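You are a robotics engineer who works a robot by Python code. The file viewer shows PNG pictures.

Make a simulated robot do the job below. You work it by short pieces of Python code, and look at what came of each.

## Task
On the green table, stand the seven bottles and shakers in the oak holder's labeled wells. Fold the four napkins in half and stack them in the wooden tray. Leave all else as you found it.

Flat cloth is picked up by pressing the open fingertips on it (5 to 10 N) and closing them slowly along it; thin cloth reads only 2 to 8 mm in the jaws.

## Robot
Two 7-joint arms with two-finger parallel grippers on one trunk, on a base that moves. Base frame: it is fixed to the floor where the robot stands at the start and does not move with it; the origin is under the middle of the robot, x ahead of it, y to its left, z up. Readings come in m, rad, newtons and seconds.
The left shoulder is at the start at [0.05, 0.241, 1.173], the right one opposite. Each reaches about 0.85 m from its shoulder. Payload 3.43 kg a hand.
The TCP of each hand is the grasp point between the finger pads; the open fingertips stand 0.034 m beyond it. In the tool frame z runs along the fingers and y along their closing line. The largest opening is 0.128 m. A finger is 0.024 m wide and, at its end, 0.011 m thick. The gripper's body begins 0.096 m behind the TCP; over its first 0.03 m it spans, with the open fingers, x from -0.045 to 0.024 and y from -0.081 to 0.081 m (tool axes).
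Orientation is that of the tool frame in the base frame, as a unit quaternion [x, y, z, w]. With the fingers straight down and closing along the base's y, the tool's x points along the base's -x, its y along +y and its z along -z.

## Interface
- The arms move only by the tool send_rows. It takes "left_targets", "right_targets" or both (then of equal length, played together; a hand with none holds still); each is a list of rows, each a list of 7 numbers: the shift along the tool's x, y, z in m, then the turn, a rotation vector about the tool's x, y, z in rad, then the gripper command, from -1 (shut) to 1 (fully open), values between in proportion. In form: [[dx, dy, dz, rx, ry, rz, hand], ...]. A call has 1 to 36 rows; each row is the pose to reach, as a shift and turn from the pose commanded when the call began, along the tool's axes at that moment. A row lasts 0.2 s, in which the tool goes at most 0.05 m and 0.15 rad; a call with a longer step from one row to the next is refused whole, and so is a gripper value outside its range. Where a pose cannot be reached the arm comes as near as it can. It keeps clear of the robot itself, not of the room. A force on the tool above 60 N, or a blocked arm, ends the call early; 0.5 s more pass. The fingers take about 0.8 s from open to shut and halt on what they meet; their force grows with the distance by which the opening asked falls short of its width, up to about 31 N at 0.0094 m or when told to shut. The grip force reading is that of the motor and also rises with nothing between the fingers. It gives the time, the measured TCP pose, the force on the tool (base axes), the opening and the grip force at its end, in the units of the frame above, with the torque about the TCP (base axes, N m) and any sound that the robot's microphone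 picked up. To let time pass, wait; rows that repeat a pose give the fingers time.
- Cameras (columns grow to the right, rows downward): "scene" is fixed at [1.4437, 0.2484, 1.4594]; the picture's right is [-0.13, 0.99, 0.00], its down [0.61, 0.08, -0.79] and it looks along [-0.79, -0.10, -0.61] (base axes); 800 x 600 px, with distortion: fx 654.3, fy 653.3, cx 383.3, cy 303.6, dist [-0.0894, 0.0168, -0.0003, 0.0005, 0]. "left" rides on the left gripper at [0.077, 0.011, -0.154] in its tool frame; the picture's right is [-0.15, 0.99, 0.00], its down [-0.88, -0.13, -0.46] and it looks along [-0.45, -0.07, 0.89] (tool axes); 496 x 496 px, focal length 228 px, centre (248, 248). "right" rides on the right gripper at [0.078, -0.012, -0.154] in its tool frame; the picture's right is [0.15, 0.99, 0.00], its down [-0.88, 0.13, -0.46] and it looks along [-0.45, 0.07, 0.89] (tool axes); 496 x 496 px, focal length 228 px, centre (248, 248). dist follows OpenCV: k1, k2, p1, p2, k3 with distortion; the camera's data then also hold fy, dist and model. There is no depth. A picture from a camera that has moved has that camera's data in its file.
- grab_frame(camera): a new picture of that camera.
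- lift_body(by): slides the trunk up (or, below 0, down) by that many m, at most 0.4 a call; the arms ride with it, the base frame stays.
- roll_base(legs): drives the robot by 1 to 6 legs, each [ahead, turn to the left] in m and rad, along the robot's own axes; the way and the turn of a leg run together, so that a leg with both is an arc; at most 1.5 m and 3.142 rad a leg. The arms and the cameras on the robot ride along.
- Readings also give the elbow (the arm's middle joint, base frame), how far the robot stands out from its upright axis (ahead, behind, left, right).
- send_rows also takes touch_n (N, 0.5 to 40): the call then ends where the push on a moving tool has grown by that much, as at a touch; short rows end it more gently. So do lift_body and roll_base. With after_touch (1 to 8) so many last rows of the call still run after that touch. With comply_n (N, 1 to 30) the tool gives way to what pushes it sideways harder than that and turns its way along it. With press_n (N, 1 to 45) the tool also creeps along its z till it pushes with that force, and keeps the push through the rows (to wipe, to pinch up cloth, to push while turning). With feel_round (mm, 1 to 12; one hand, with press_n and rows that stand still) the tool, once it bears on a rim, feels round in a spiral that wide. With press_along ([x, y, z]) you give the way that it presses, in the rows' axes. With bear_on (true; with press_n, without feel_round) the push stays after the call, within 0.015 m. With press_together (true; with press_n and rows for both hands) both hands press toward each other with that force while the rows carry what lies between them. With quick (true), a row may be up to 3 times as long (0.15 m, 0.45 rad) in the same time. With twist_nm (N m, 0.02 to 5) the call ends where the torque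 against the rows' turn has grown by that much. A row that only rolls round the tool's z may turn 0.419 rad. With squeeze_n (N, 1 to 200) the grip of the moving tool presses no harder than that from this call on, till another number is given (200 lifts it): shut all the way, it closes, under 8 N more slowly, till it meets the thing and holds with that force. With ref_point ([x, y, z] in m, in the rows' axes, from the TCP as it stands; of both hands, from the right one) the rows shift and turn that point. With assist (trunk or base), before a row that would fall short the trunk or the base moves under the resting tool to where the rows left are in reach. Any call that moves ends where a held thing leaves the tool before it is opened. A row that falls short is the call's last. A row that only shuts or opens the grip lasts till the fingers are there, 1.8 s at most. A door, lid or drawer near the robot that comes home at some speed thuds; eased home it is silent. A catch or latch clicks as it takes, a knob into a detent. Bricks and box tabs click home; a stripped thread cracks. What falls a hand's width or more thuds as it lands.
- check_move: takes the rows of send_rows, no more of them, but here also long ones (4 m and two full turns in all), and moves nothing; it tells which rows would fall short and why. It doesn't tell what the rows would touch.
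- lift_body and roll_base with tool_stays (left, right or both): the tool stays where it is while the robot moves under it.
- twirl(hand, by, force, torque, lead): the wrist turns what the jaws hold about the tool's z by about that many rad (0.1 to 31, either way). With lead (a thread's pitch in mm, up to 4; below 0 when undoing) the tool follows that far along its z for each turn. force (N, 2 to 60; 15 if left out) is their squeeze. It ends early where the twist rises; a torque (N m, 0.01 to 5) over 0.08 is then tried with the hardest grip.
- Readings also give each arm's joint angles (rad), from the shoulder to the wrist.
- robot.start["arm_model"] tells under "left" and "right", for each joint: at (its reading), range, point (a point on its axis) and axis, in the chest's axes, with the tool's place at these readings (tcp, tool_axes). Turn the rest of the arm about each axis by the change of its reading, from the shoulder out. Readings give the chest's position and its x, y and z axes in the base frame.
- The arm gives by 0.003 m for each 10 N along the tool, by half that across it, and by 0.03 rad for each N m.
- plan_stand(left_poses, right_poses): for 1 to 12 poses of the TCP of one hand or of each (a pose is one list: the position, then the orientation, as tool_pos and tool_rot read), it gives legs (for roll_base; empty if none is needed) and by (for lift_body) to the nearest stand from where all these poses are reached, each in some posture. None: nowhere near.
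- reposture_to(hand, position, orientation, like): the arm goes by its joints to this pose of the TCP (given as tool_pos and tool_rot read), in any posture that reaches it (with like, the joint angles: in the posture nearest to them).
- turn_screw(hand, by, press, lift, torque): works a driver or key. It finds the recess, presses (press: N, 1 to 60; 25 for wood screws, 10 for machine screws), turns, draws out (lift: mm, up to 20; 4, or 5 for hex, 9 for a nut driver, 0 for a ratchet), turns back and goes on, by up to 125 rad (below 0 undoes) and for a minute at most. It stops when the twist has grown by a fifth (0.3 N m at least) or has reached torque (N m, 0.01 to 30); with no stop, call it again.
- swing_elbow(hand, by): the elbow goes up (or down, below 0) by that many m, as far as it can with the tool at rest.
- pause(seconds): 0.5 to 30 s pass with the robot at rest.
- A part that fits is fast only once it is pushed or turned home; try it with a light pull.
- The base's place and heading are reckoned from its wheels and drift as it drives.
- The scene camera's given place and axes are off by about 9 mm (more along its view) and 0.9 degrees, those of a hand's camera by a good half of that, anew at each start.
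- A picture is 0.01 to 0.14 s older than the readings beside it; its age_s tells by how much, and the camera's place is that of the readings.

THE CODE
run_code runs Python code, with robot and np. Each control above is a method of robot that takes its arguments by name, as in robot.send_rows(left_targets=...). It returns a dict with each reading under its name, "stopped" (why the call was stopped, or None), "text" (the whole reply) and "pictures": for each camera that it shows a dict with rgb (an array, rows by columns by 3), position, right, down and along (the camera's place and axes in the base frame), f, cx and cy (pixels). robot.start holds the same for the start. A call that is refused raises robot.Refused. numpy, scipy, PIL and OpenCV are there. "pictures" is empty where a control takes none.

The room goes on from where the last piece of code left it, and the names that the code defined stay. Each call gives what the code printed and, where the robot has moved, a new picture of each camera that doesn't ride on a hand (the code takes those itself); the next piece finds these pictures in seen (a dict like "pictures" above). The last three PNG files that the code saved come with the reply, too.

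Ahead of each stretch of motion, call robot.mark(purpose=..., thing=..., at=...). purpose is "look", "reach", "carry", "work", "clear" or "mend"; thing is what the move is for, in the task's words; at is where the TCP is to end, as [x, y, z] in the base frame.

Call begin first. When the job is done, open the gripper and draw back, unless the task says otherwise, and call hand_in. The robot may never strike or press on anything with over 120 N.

Request:
begin()

```text
The code runs in /workdir/runs/start0.
t: 0.0
left_tool_pos: [0.3927, 0.2004, 1.1104]
left_tool_rot: [-0.001, 1.0, -0.001, 0.001]
left_force: [0.0, 0.0, 0.0]
left_moment: [0.0, 0.0, 0.0]
left_opening: 0.128
left_gripper_force: 0.0
left_joint angles: [2.147, 0.824, -1.705, 1.908, 2.035, -1.714, 1.094]
left_elbow: [0.24, 0.455, 1.294]
right_tool_pos: [0.5356, -0.1006, 1.1111]
right_tool_rot: [0.0, 1.0, -0.001, -0.001]
right_force: [0.0, 0.0, 0.0]
right_moment: [0.0, 0.0, 0.0]
right_opening: 0.128
right_gripper_force: 0.0
right_joint angles: [2.007, 0.286, -1.74, 1.141, -1.175, 1.71, -2.295]
right_elbow: [0.326, -0.31, 1.298]
trunk travel left (down, up): [-0.345, 0.056]
robot x, y, heading: [-0.0001, 0.0026, -0.003]
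stands out: [0.58, 0.28, 0.52, 0.38]
chest position: [0.0, 0.0, 1.1735]
chest axes: [[1.0, 0.0, 0.0], [0.0, 1.0, 0.0], [0.0, 0.0, 1.0]]
at 0 s; pictures: scene
```

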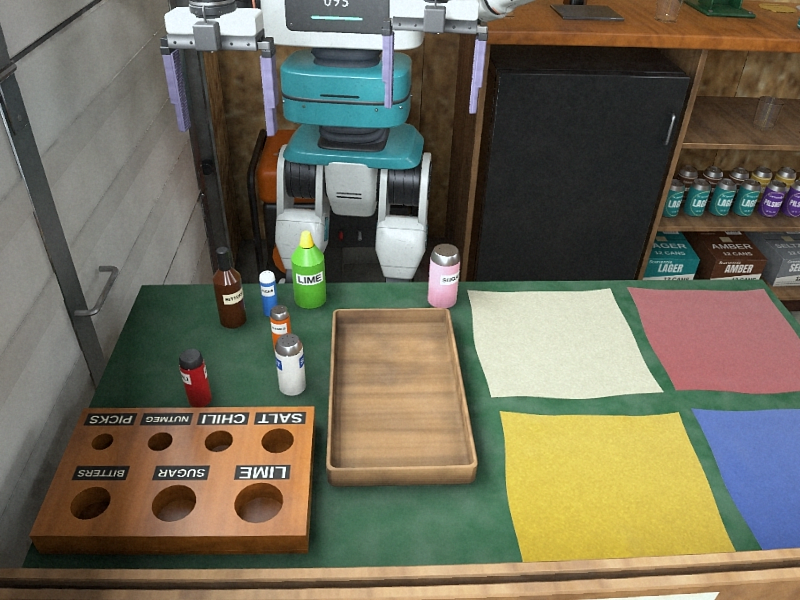

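```python
import numpy as np, cv2, os
from PIL import Image
print(robot.start.keys())
print({k:v for k,v in robot.start.items() if k not in('pictures',)})
P={}
for c in ['scene','left','right']:
    r=robot.grab_frame(camera=c)
    p=r['pictures'][c]; P[c]=p
    print(c,{k:v for k,v in p.items() if k!='rgb'})
    im=Image.fromarray(p['rgb'])
    im=im.resize((im.width*2,im.height*2),Image.LANCZOS)
    im.save(f'{c}0.png')
print(os.getcwd())
```

```text
dict_keys(['stopped', 'text', 't', 'left_tool_pos', 'left_tool_rot', 'left_force', 'left_moment', 'left_opening', 'left_gripper_force', 'left_joint angles', 'left_elbow', 'right_tool_pos', 'right_tool_rot', 'right_force', 'right_moment', 'right_opening', 'right_gripper_force', 'right_joint angles', 'right_elbow', 'trunk travel left (down, up)', 'robot x, y, heading', 'stands out', 'chest position', 'chest axes', 'pictures', 'arm_model'])
{'stopped': None, 'text': 't: 0.0\nleft_tool_pos: [0.3927, 0.2004, 1.1104]\nleft_tool_rot: [-0.001, 1.0, -0.001, 0.001]\nleft_force: [0.0, 0.0, 0.0]\nleft_moment: [0.0, 0.0, 0.0]\nleft_opening: 0.128\nleft_gripper_force: 0.0\nleft_joint angles: [2.147, 0.824, -1.705, 1.908, 2.035, -1.714, 1.094]\nleft_elbow: [0.24, 0.455, 1.294]\nright_tool_pos: [0.5356, -0.1006, 1.1111]\nright_tool_rot: [0.0, 1.0, -0.001, -0.001]\nright_force: [0.0, 0.0, 0.0]\nright_moment: [0.0, 0.0, 0.0]\nright_opening: 0.128\nright_gripper_force: 0.0\nright_joint angles: [2.007, 0.286, -1.74, 1.141, -1.175, 1.71, -2.295]\nright_elbow: [0.326, -0.31, 1.298]\ntrunk travel left (down, up): [-0.345, 0.056]\nrobot x, y, heading: [-0.0001, 0.0026, -0.003]\nstands out: [0.58, 0.28, 0.52, 0.38]\nchest position: [0.0, 0.0, 1.1735]\nchest axes: [[1.0, 0.0, 0.0], [0.0, 1.0, 0.0], [0.0, 0.0, 1.0]]', 't': 0.0, 'left_tool_pos': [0.3927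, 0.2004, 1.1104], 'left_tool_rot': [-0.001, 1.0, -0.001, 0.001], 'left_force': [0.0, 0.0, 0.0], 'left_moment': [0.0, 0.0, 0.0], 'left_opening': 0.128, 'left_gripper_force': 0.0, 'left_joint angles': [2.147, 0.824, -1.705, 1.908, 2.035, -1.714, 1.094], 'left_elbow': [0.24, 0.455, 1.294], 'right_tool_pos': [0.5356, -0.1006, 1.1111], 'right_tool_rot': [0.0, 1.0, -0.001, -0.001], 'right_force': [0.0, 0.0, 0.0], 'right_moment': [0.0, 0.0, 0.0], 'right_opening': 0.128, 'right_gripper_force': 0.0, 'right_joint angles': [2.007, 0.286, -1.74, 1.141, -1.175, 1.71, -2.295], 'right_elbow': [0.326, -0.31, 1.298], 'trunk travel left (down, up)': [-0.345, 0.056], 'robot x, y, heading': [-0.0001, 0.0026, -0.003], 'stands out': [0.58, 0.28, 0.52, 0.38], 'chest position': [0.0, 0.0, 1.1735], 'chest axes': [[1.0, 0.0, 0.0], [0.0, 1.0, 0.0], [0.0, 0.0, 1.0]], 'arm_model': {'left': {'at': [2.1471, 0.82327, -1.70554, 1.90747, 2.0354, -1.71374, 1.0945], 'range': [[-1.15192, 2.96706], [-0.40143, 2.56563], [-2.56563, 2.56563], [0.03491, 2.51327], [-2.86234, 2.86234], [-2.00713, 2.00713], [-3.00197, 3.00197]], 'point': [[0.05, 0.1767, 0.0], [0.05, 0.2411, 0.0], [0.103, 0.3093, 0.0345], [0.2404, 0.455, 0.1205], [0.2994, 0.3801, 0.1433], [0.3924, 0.2009, 0.1729], [0.3925, 0.2008, 0.1179]], 'axis': [[0.0, -1.0, 0.0], [-0.5449, 0.0, 0.8385], [-0.5701, -0.7333, -0.3705], [0.4574, 0.0913, -0.8845], [-0.4558, 0.8782, -0.1451], [-0.8875, -0.4607, -0.0001], [-0.0013, 0.0023, 1.0]], 'slides': [False, False, False, False, False, False, False], 'tcp': [0.3927, 0.2004, -0.0631], 'tool_axes': [[-1.0, -0.0025, -0.0013], [-0.0025, 1.0, -0.0023], [0.0013, -0.0023, -1.0]]}, 'right': {'at': [2.00678, 0.28676, -1.7394, 1.14179, -1.17408, 1.71025, -2.29493], 'range': [[-1.15192, 2.96706], [-0.40143, 2.56563], [-2.56563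, 2.56563], [0.03491, 2.51327], [-2.86234, 2.86234], [-2.00713, 2.00713], [-3.00197, 3.00197]], 'point': [[0.05, -0.1768, 0.0], [0.05, -0.2412, 0.0], [0.1309, -0.2675, 0.0377], [0.326, -0.3099, 0.1249], [0.4021, -0.2517, 0.1457], [0.5359, -0.1003, 0.1737], [0.5358, -0.1004, 0.1187]], 'axis': [[0.0, -1.0, 0.0], [0.4222, 0.0, -0.9065], [0.8694, -0.2829, 0.405], [-0.3732, 0.1609, 0.9137], [0.656, 0.7422, 0.1373], [-0.7493, 0.6622, 0.0002], [-0.0013, -0.0012, -1.0]], 'slides': [False, False, False, False, False, False, False], 'tcp': [0.5356, -0.1006, -0.0623], 'tool_axes': [[-1.0, -0.0004, 0.0013], [-0.0004, 1.0, -0.0012], [-0.0013, -0.0012, -1.0]]}}}
scene {'position': array([1.4437, 0.2484, 1.4594]), 'right': array([-0.1285,  0.9917,  0.    ]), 'down': array([ 0.6059,  0.0785, -0.7917]), 'along': array([-0.7851, -0.1018, -0.611 ]), 'f': 654.3, 'cx': 383.3, 'cy': 303.6, 'fy': 653.3, 'dist': array([-0.0894,  0.0168, -0.0003,  0.0005,  0.    ]), 'model': 'radial', 'age_s': 0.113}
left {'position': array([0.3151, 0.2123, 1.2645]), 'right': array([ 0.1445,  0.9895, -0.0039]), 'down': array([ 0.8802, -0.1268,  0.4574]), 'along': array([ 0.4521, -0.0695, -0.8893]), 'f': 227.5, 'cx': 248.0, 'cy': 248.0, 'age_s': 0.105}
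right {'position': array([ 0.4583, -0.1118,  1.265 ]), 'right': array([-0.1462,  0.9893, -0.0026]), 'down': array([0.8812, 0.1314, 0.4542]), 'along': array([ 0.4497,  0.064 , -0.8909]), 'f': 227.5, 'cx': 248.0, 'cy': 248.0, 'age_s': 0.092}
/workdir/runs/start0
at 0 s; pictures: scene0.png, left0.png, right0.png
```

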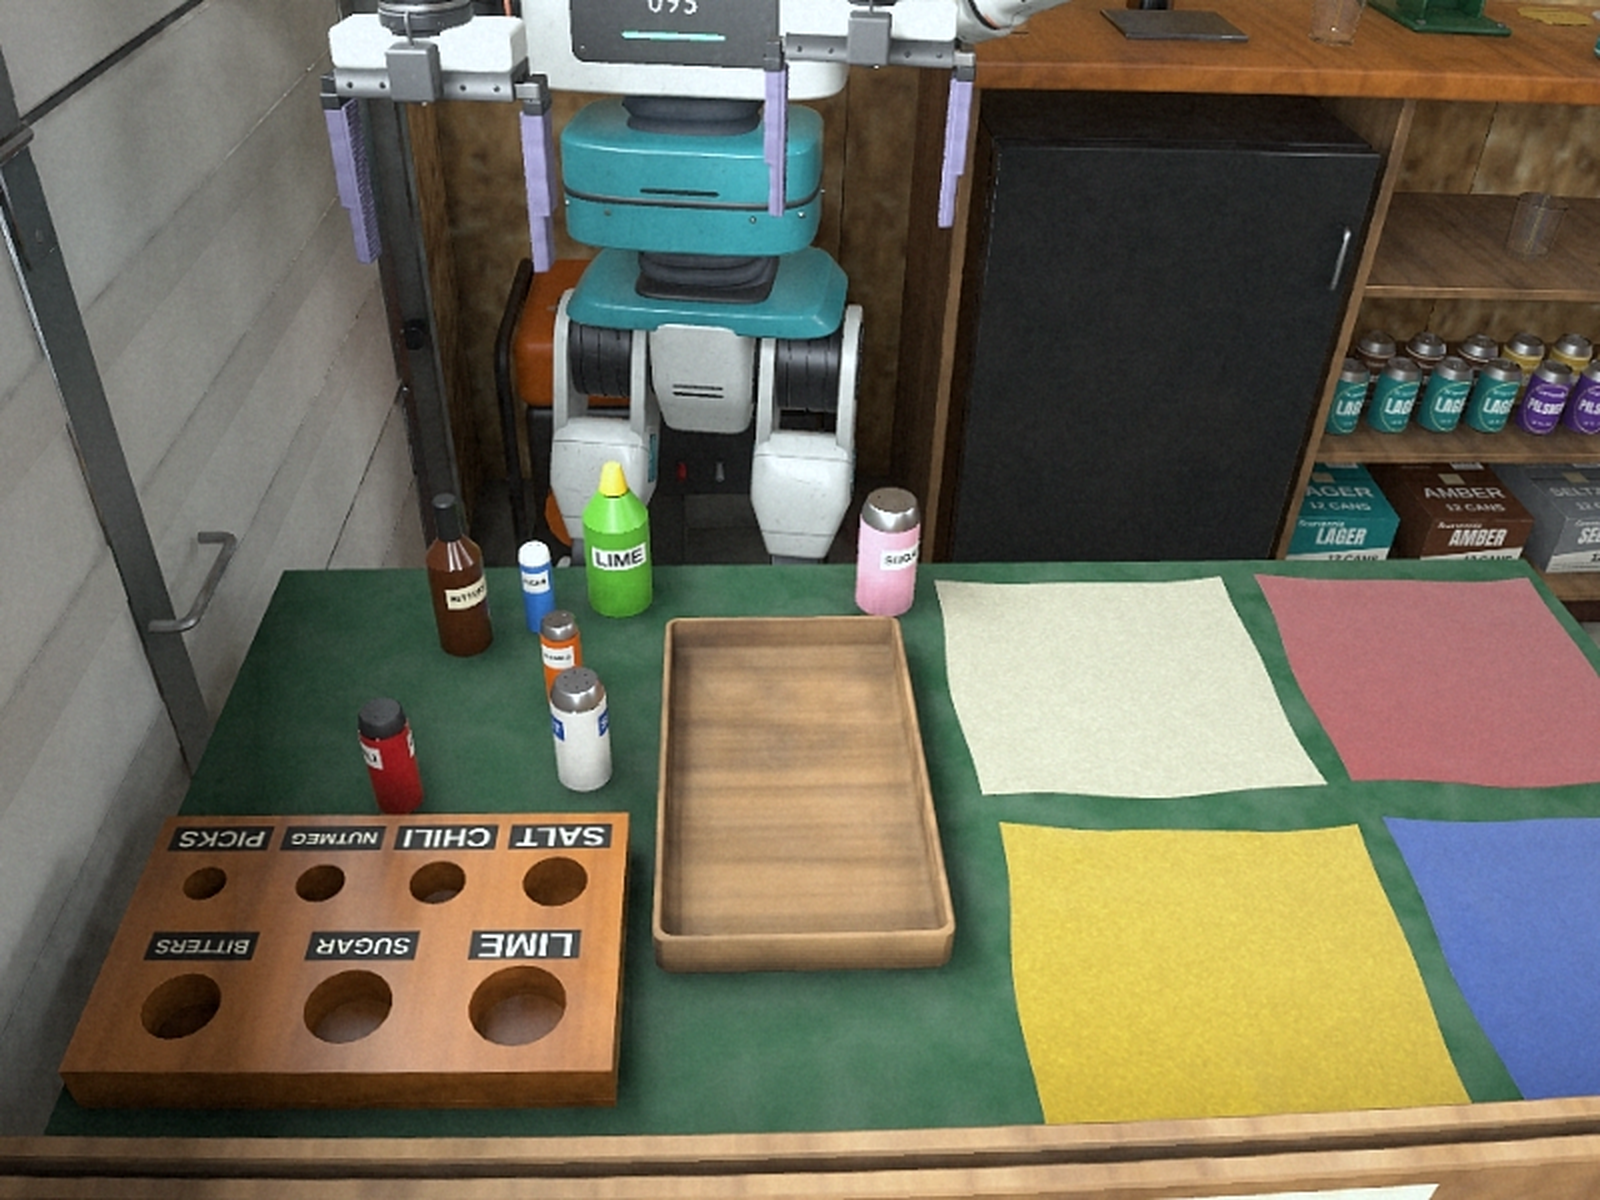

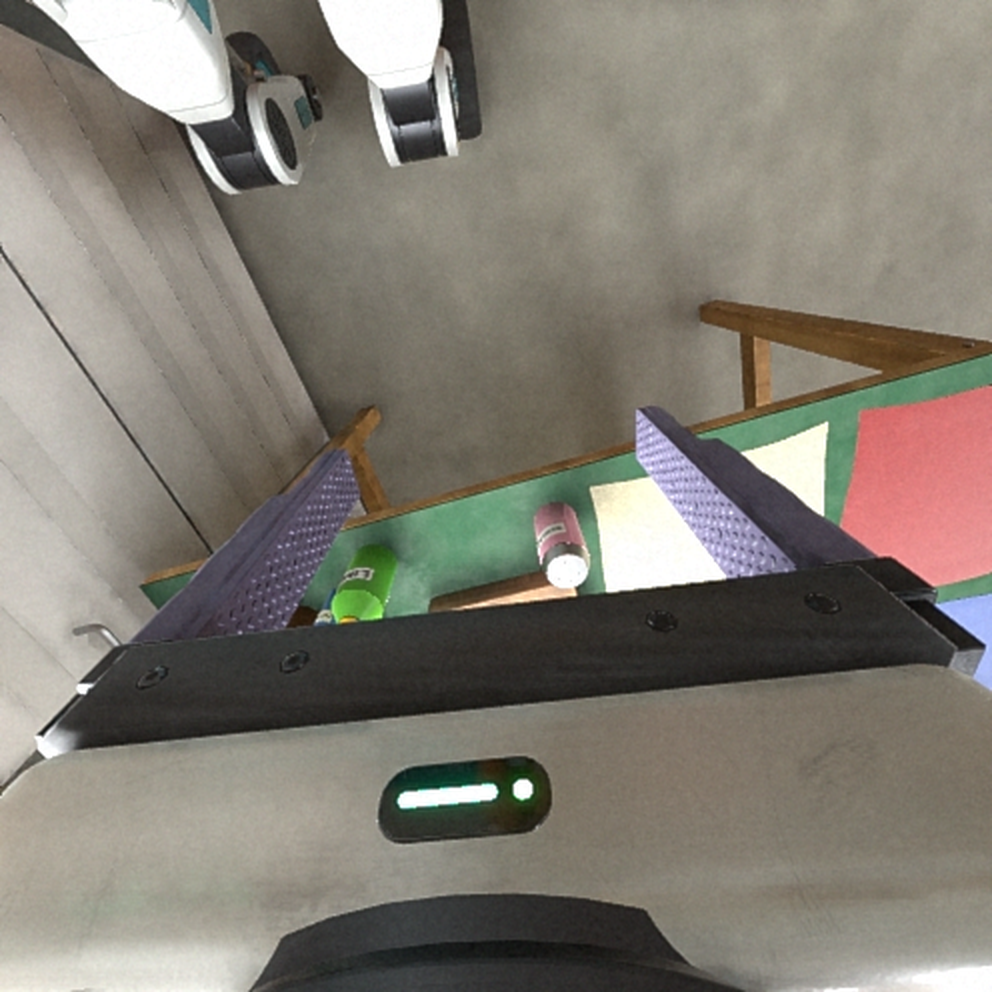

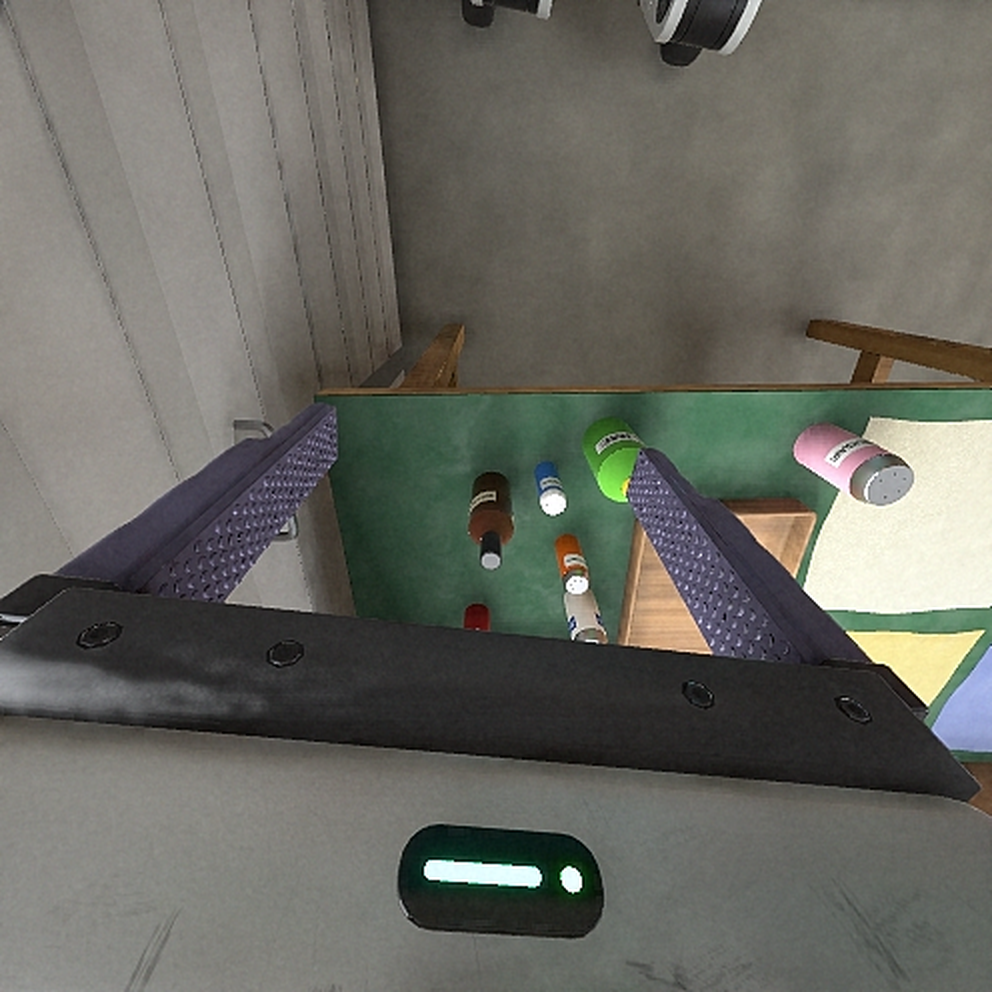

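```python
from scipy.spatial.transform import Rotation as Rot
def Kof(p):
    return np.array([[p['f'],0,p['cx']],[0,p.get('fy',p['f']),p['cy']],[0,0,1.]])
def Rof(p): # columns cam axes in base
    R=np.array([p['right'],p['down'],p['along']],float).T
    u,s,vt=np.linalg.svd(R); return u@vt
def ray(p,uv):
    uv=np.array(uv,float).reshape(-1,1,2)
    d=np.array(p.get('dist',np.zeros(5)),float)
    n=cv2.undistortPointsIter(uv,Kof(p),d,None,None,(3,50,1e-10)).reshape(-1,2)
    v=np.c_[n,np.ones(len(n))]@Rof(p).T
    return v/np.linalg.norm(v,axis=1,keepdims=True)
def onz(p,uv,z):
    v=ray(p,uv); o=np.array(p['position'])
    t=(z-o[2])/v[:,2]
    r=o+v*t[:,None]
    return r[0] if np.ndim(uv)==1 else r
def proj(p,X):
    X2=np.array(X,float).reshape(-1,3)
    Xc=(X2-np.array(p['position']))@Rof(p)
    uv,_=cv2.projectPoints(Xc,np.zeros(3),np.zeros(3),Kof(p),np.array(p.get('dist',np.zeros(5)),float))
    uv=uv.reshape(-1,2)
    return uv[0] if np.ndim(X)==1 else uv
def tri(obs):
    A=np.zeros((3,3));b=np.zeros(3)
    for p,uv in obs:
        v=ray(p,uv)[0];M=np.eye(3)-np.outer(v,v);A+=M;b+=M@np.array(p['position'])
    X=np.linalg.solve(A,b)
    return X,[np.round(proj(p,X)-uv,1) for p,uv in obs]
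from PIL import ImageDraw
def crop(p,box,s,name,grid=10,pts=None,gamma=1.0):
    rgb=p['rgb'] if isinstance(p,dict) else p
    x0,y0,x1,y1=box
    if gamma!=1: rgb=(255*(rgb/255.)**gamma).astype(np.uint8)
    im=Image.fromarray(rgb).crop(box).resize((int((x1-x0)*s),int((y1-y0)*s)),Image.BICUBIC)
    d=ImageDraw.Draw(im)
    if grid:
        for x in range((x0//grid+1)*grid,x1,grid):
            X=(x-x0+.5)*s; d.line([(X,0),(X,8)],fill=(255,255,0)); 
            if (x//grid)%2==0: d.text((X+2,8),str(x),fill=(255,255,0))
        for y in range((y0//grid+1)*grid,y1,grid):
            Y=(y-y0+.5)*s; d.line([(0,Y),(8,Y)],fill=(255,255,0)); 
            if (y//grid)%2==0: d.text((10,Y-5),str(y),fill=(255,255,0))
    if pts is not None:
        for q in pts:
            X=(q[0]-x0+.5)*s;Y=(q[1]-y0+.5)*s
            d.ellipse([X-1.5,Y-1.5,X+1.5,Y+1.5],fill=(255,0,255))
    im.save(name)
    return im
crop(P['scene'],(160,215,480,425),5,'a.png')
crop(P['right'],(150,180,496,400),4.5,'b.png')
crop(P['left'],(140,170,496,340),4.5,'c.png')
```

```text
at 0 s; pictures: a.png, b.png, c.png
```

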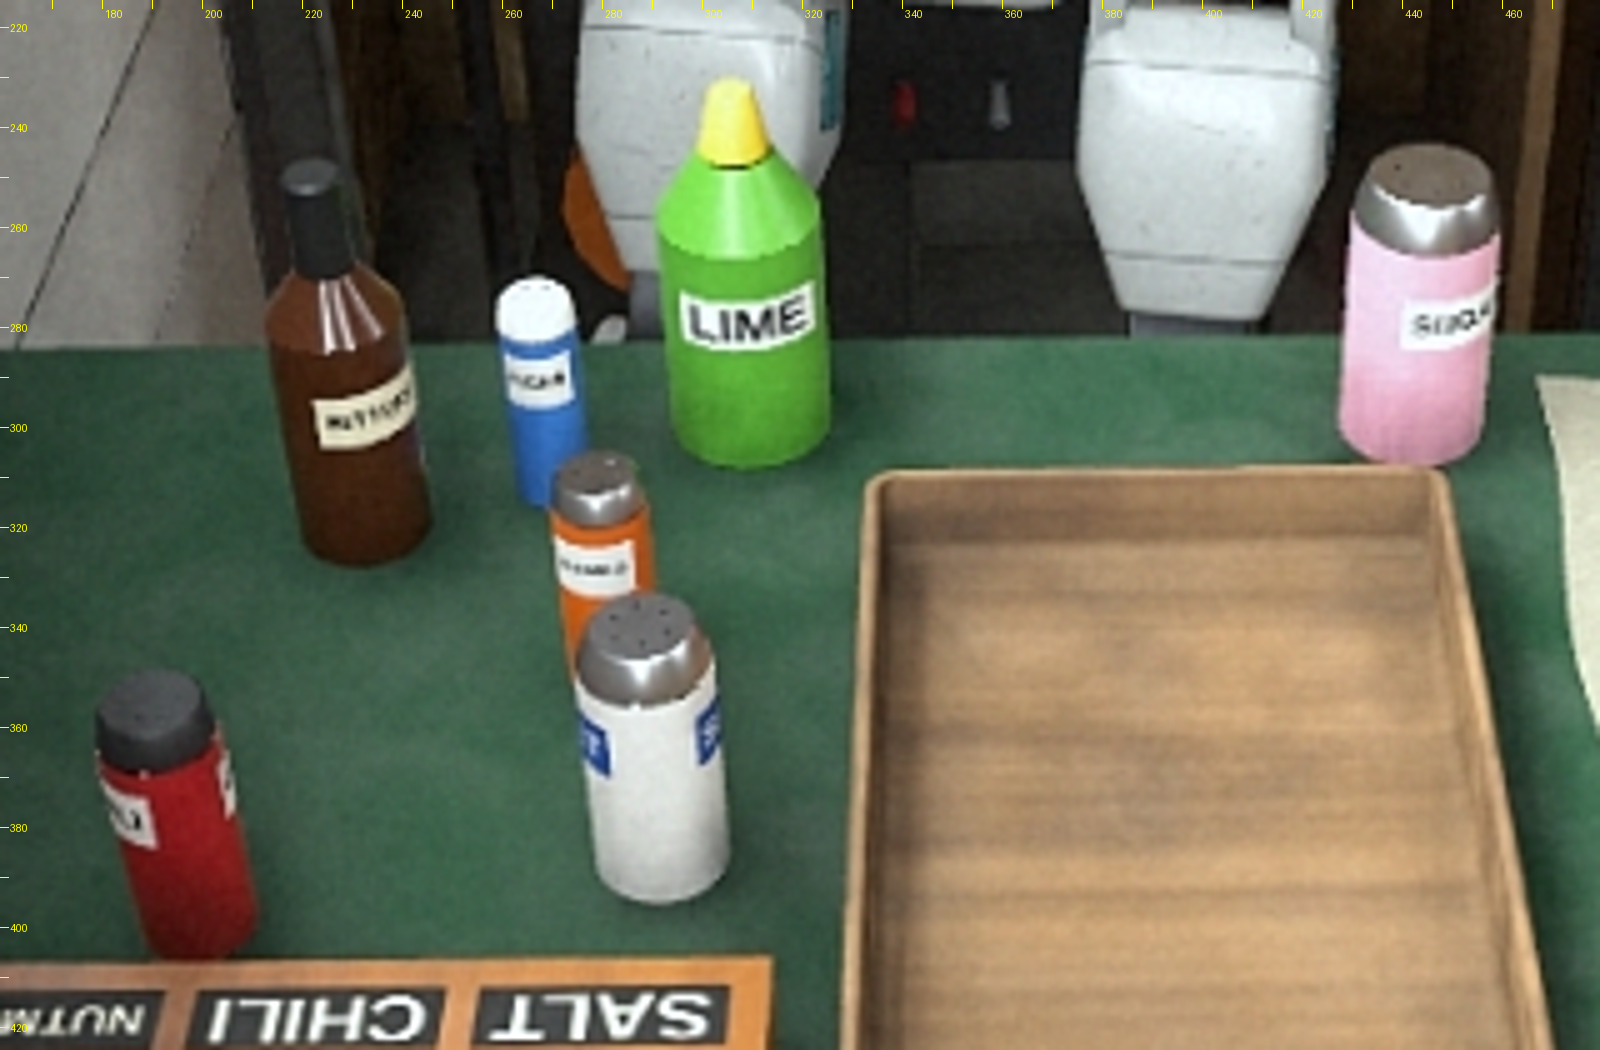

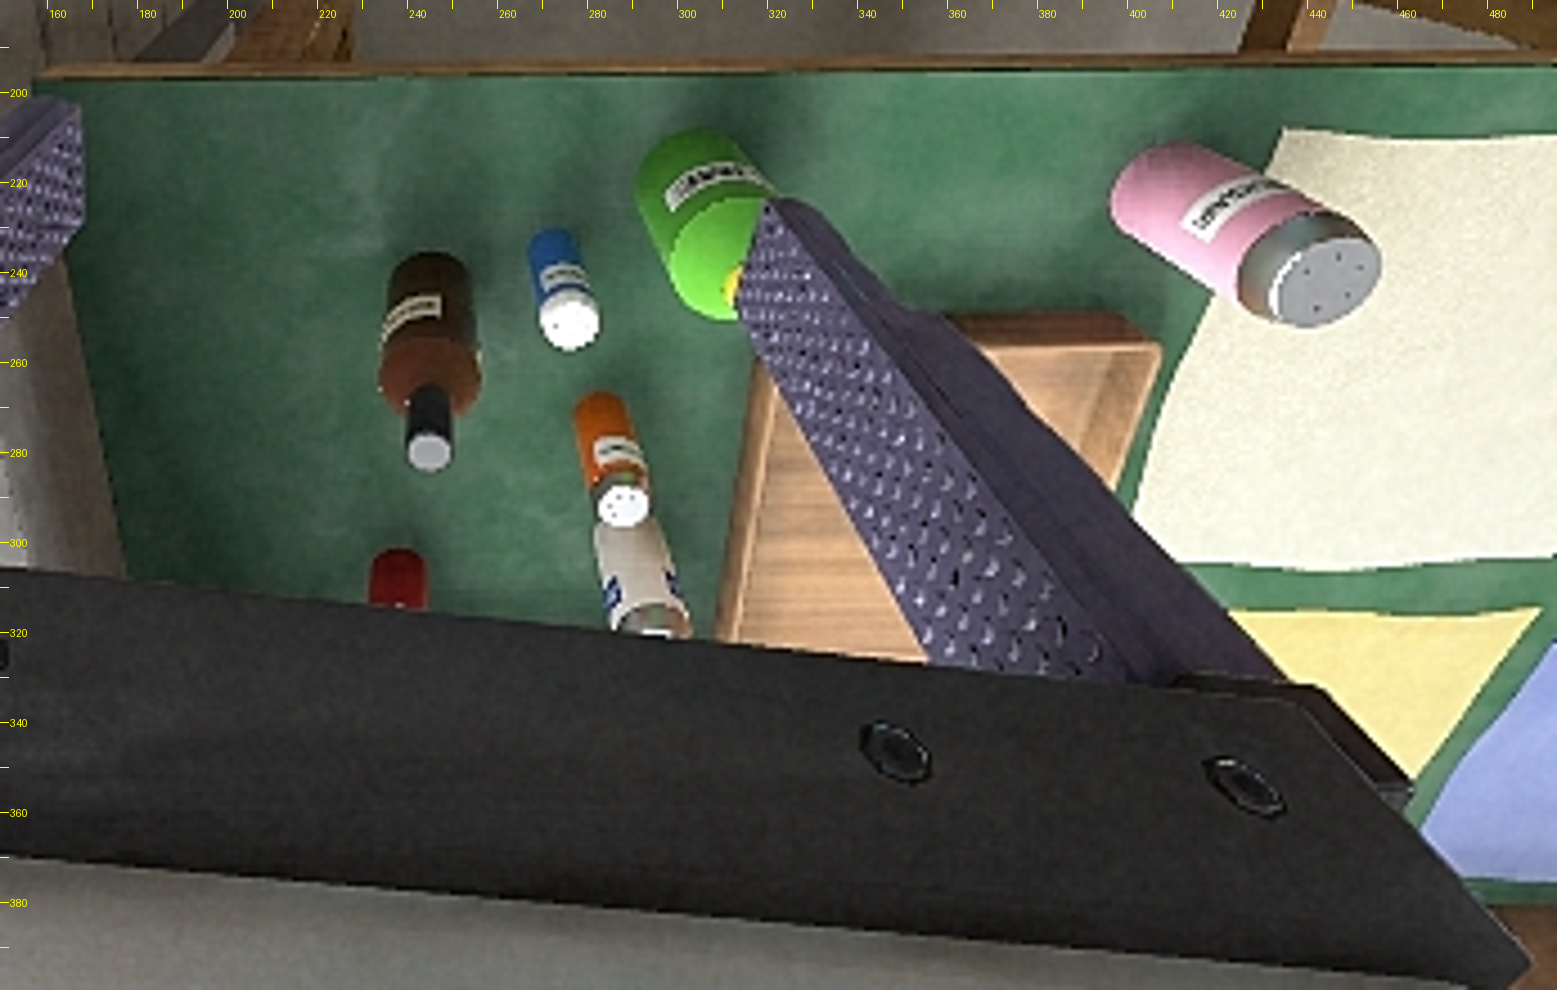

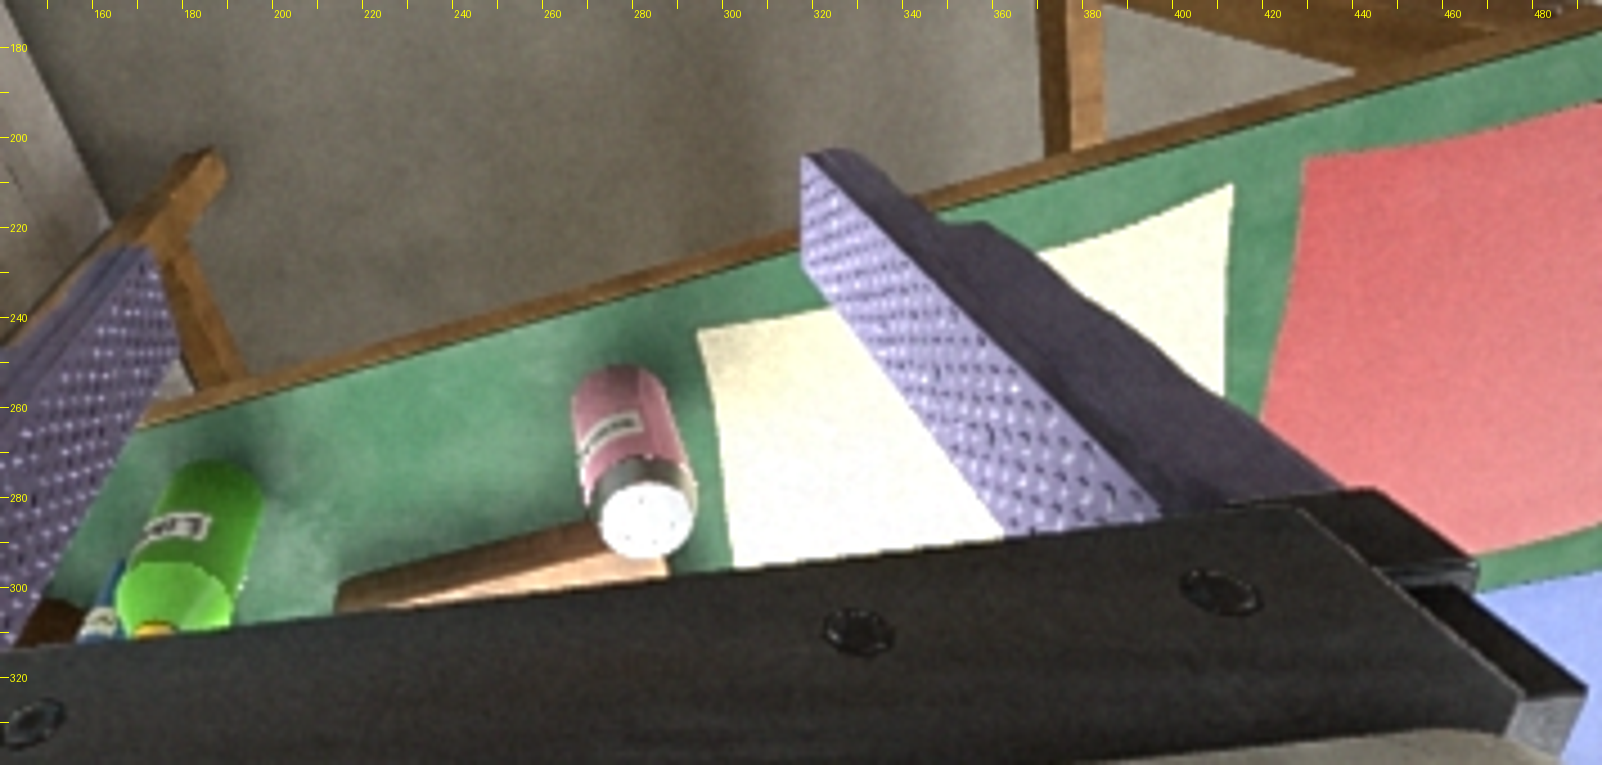

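```python
S,L,Rr=P['scene'],P['left'],P['right']
pts={
'bitters':[(S,(221.7,249.5)),(Rr,(244.8,279.9))],
'picks':[(S,(266.5,272.5)),(Rr,(276.4,252.2))],
'sugar':[(S,(445.5,249.5)),(Rr,(444.8,241.7)),(L,(283.1,285.1))],
'sugarLR':[(Rr,(444.8,241.7)),(L,(283.1,285.1))],
'nutmeg':[(S,(278.9,308.5)),(Rr,(288.2,291.7))],
'cream1':[(S,(466.7,289.7)),(Rr,(435.1,207.9)),(L,(294.4,242.8))],
'cream1LR':[(Rr,(435.1,207.9)),(L,(294.4,242.8))],
'yellow':[(S,(679,412)),(Rr,(492.4,314.4))],
'tcorner':[(S,(141.3,285.3)),(Rr,(157.3,197.3))],
'cream2':[(S,(611,288.3)),(L,(413.5,210.2))],
'red1':[(S,(627,287.3)),(L,(429.7,204.6))],
}
for k,o in pts.items():
    X,e=tri(o); print(k,np.round(X,4),e)
crop(S,(20,395,330,565),5,'a.png')
crop(S,(310,280,800,580),3.2,'b.png')
crop(S,(60,0,520,160),3.4,'c.png')
```

```text
bitters [ 0.6826 -0.0863  0.9433] [array([0.9, 0. ]), array([-0.7,  0.2])]
picks [ 0.6514 -0.0326  0.886 ] [array([ 1.6, -0.2]), array([-1.3,  0.2])]
sugar [0.5798 0.2392 0.9104] [array([ 3.4, -3.4]), array([-5.6,  1.7]), array([-0.3, -1.6])]
sugarLR [0.5735 0.238  0.9208] [array([0.4, 1. ]), array([-0.4, -0.9])]
nutmeg [0.7378 0.0098 0.8872] [array([ 1.8, -0.3]), array([-1.3,  0.2])]
cream1 [0.5447 0.2795 0.8105] [array([ 3.6, -3.1]), array([-4.8,  1.8]), array([-0.5, -1.2])]
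cream1LR [0.5391 0.2777 0.8232] [array([0.3, 1. ]), array([-0.5, -0.8])]
yellow [0.7879 0.5774 0.8076] [array([ 3.5, -3.3]), array([-3.6, -0.7])]
tcorner [ 0.6037 -0.2803  0.8036] [array([0.6, 0.1]), array([-0.5,  0.1])]
cream2 [0.5089 0.5237 0.8069] [array([ 2.7, -1.3]), array([-2.9,  0.2])]
red1 [0.5011 0.5528 0.807 ] [array([ 3.2, -1.6]), array([-3.7,  0.2])]
at 0 s; pictures: a.png, b.png, c.png
```

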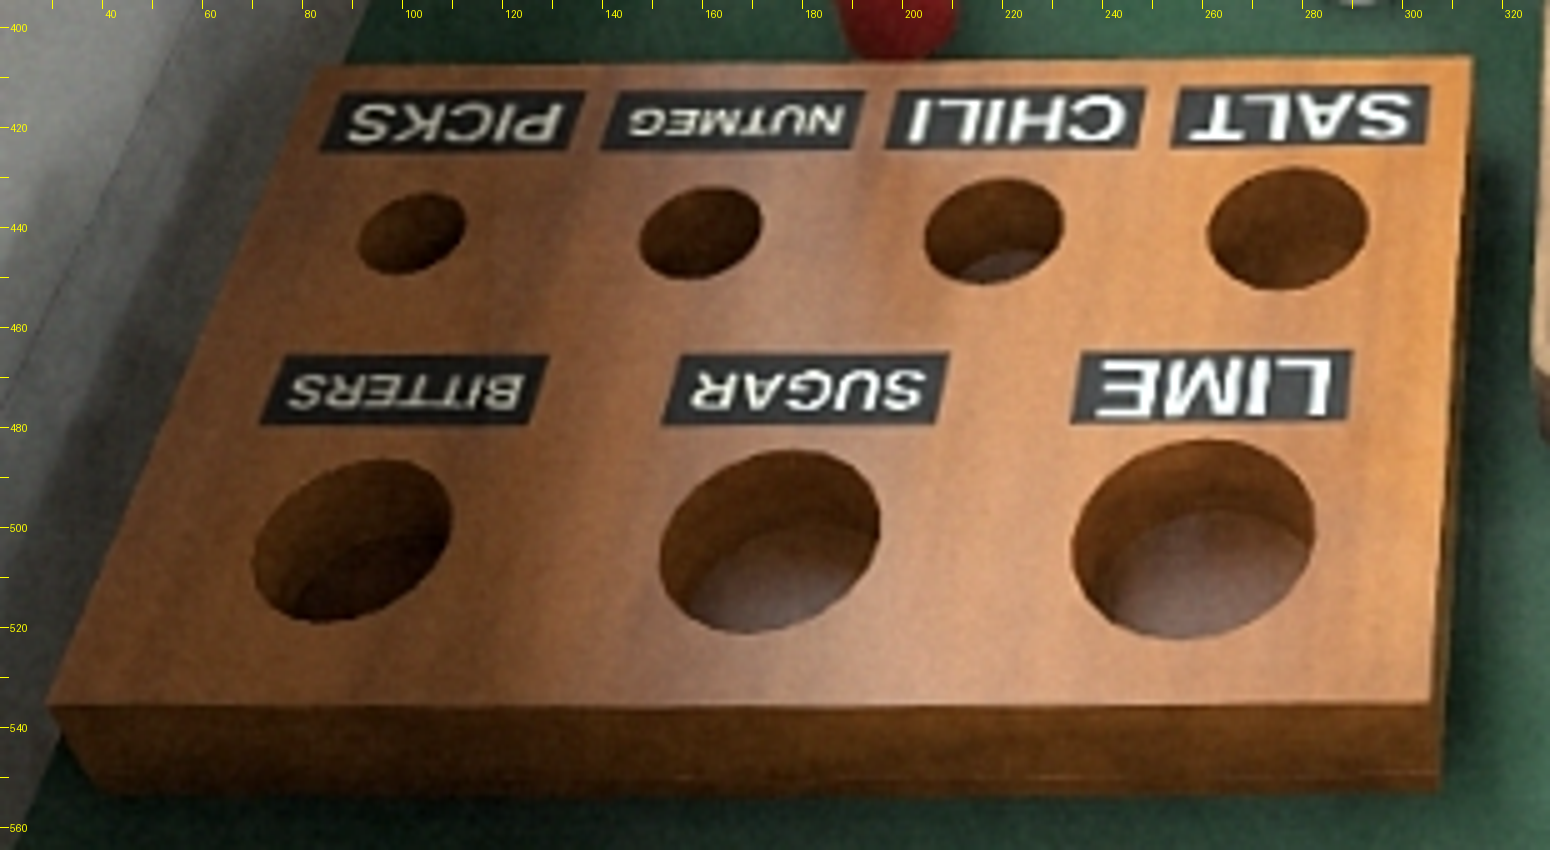

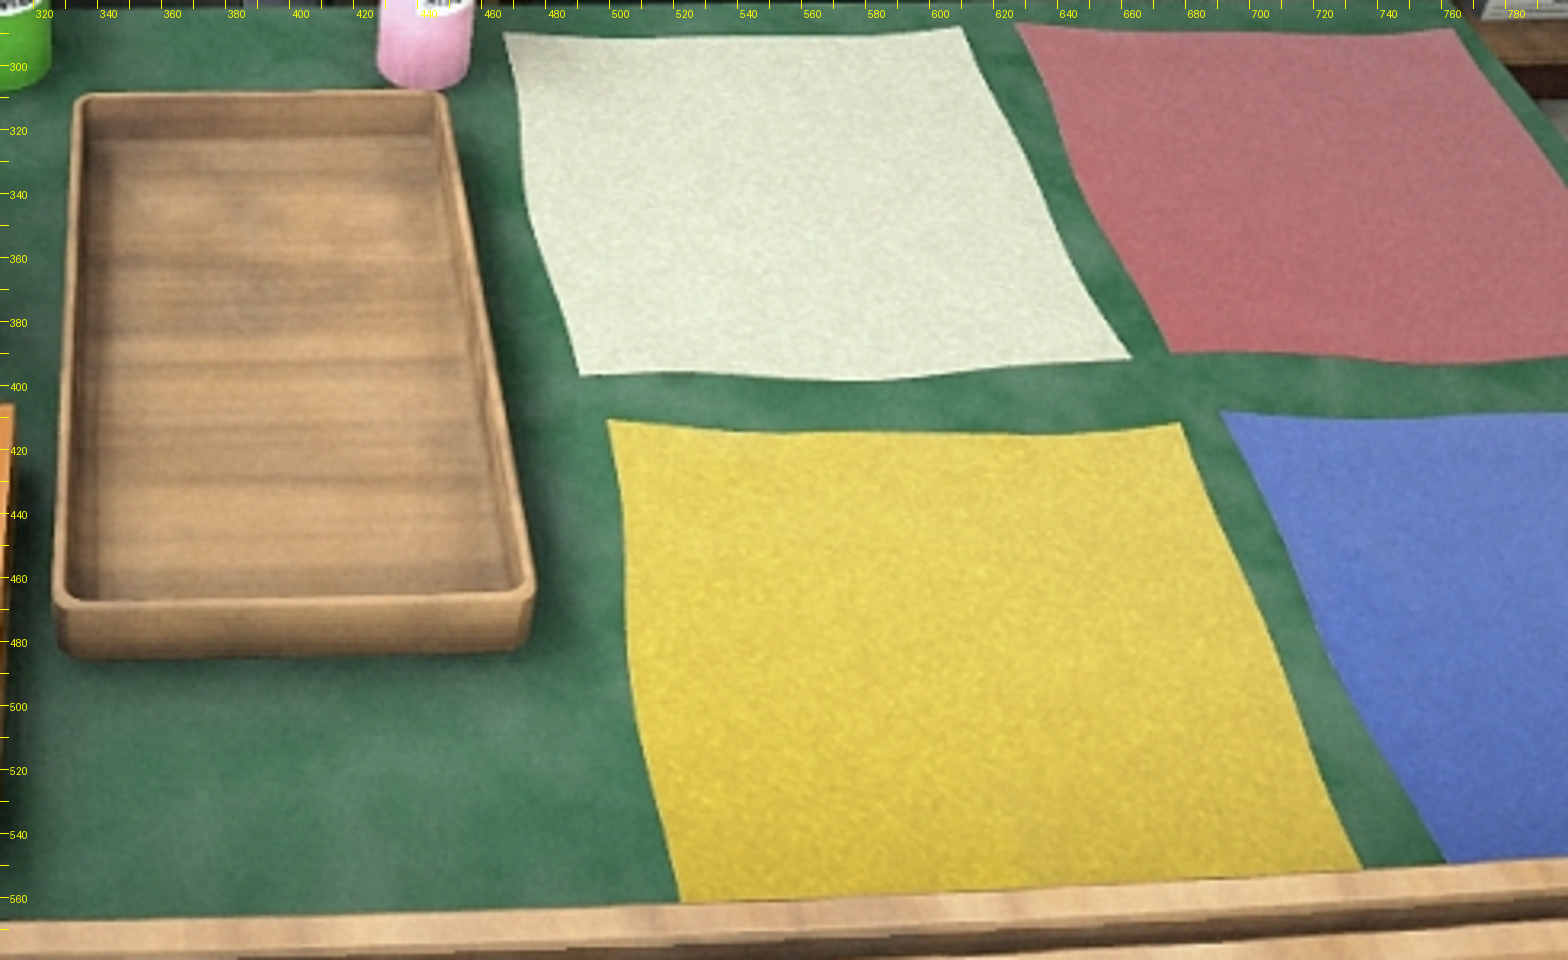

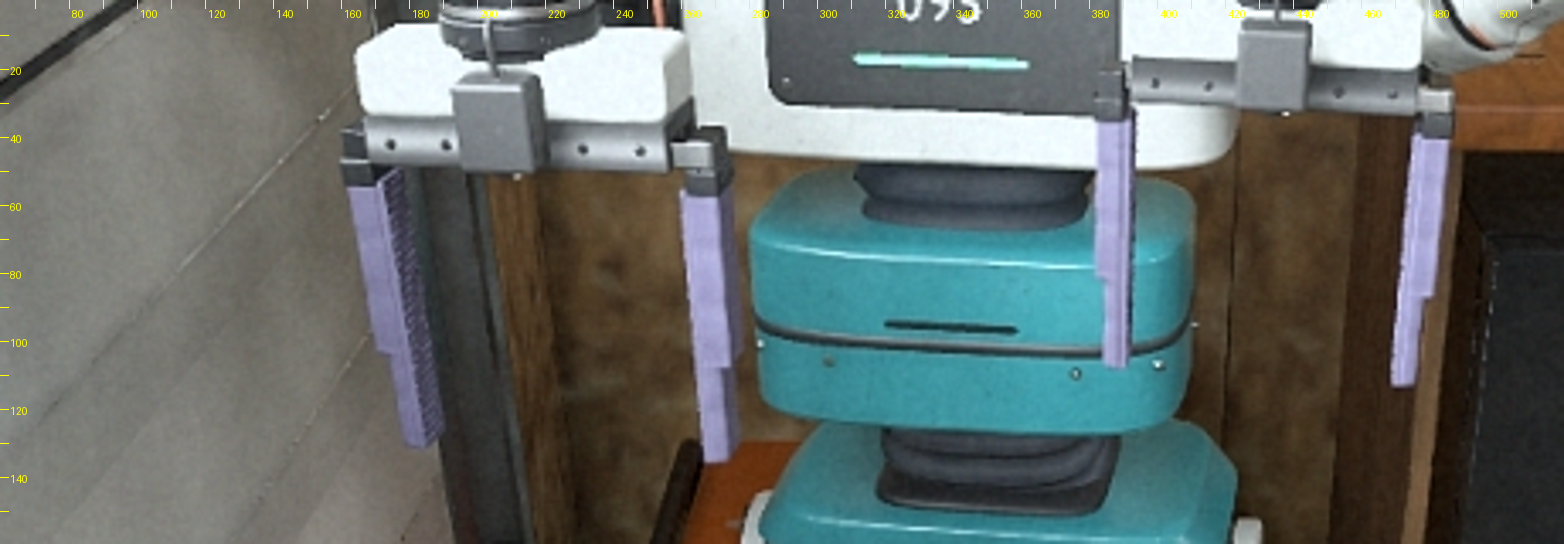

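```python
st=robot.start
def pose(r,h): return np.array(r[h+'_tool_pos'],float),Rot.from_quat(r[h+'_tool_rot']).as_matrix()
def tipc(r,h,op=None):
    p,R=pose(r,h); w=(op if op is not None else r[h+'_opening'])/2
    out=[]
    for sy in(-1,1):
        for yy in (w,w+0.011):
            for x in(-.012,.012):
                out.append(p+R@np.array([x,sy*yy,0.034]))
    return np.array(out)
def avg(cam,n=6):
    fr=[robot.grab_frame(camera=cam)['pictures'][cam] for i in range(n)]
    p=dict(fr[-1]); p['rgb']=np.mean([f['rgb'].astype(float) for f in fr],0).round().astype(np.uint8); return p
S=avg('scene');L=avg('left');Rr=avg('right')
def sheet(ims,name,cols=2):
    w=max(i.width for i in ims);h=max(i.height for i in ims)
    rows=(len(ims)+cols-1)//cols
    o=Image.new('RGB',(w*cols,h*rows))
    for k,i in enumerate(ims): o.paste(i,((k%cols)*w,(k//cols)*h))
    o.save(name)
def around(p,c,r,s,pts=None,gamma=1.0):
    x,y=int(round(c[0])),int(round(c[1]))
    return crop(p,(x-r,y-r,x+r,y+r),s,'/tmp/t.png',grid=5,pts=pts,gamma=gamma)
ims=[]
for h in('right','left'):
    q=proj(S,tipc(st,h)); print(h,q.round(1))
    ims+= [around(S,q[:4].mean(0),20,14,q),around(S,q[4:].mean(0),20,14,q)]
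sheet(ims,'a.png')
ims=[]
for h,p in(('right',Rr),('left',L)):
    q=proj(p,tipc(st,h)); print(h,q.round(1))
    ims+= [around(p,q[:4].mean(0),25,12,q),around(p,q[4:].mean(0),25,12,q)]
sheet(ims,'b.png')
```

```text
right [[189.5 124.2]
 [195.1 118.2]
 [182.6 123.9]
 [188.4 117.9]
 [270.9 127.7]
 [275.1 121.5]
 [278.1 128. ]
 [282.2 121.8]]
left [[397.   99. ]
 [398.6  93.9]
 [390.4  98.7]
 [392.1  93.6]
 [475.7 103. ]
 [475.8  97.8]
 [482.5 103.4]
 [482.5  98.2]]
right [[175.7 232.8]
 [175.8 207.1]
 [163.3 231.2]
 [162.6 205.2]
 [314.2 251.3]
 [321.7 227.6]
 [325.5 252.8]
 [333.6 229.3]]
left [[182.4 250.9]
 [174.9 227.3]
 [171.  252.4]
 [163.  228.9]
 [320.6 232.6]
 [320.5 206.8]
 [333.  230.9]
 [333.7 205. ]]
at 0 s; pictures: a.png, t.png, b.png
```

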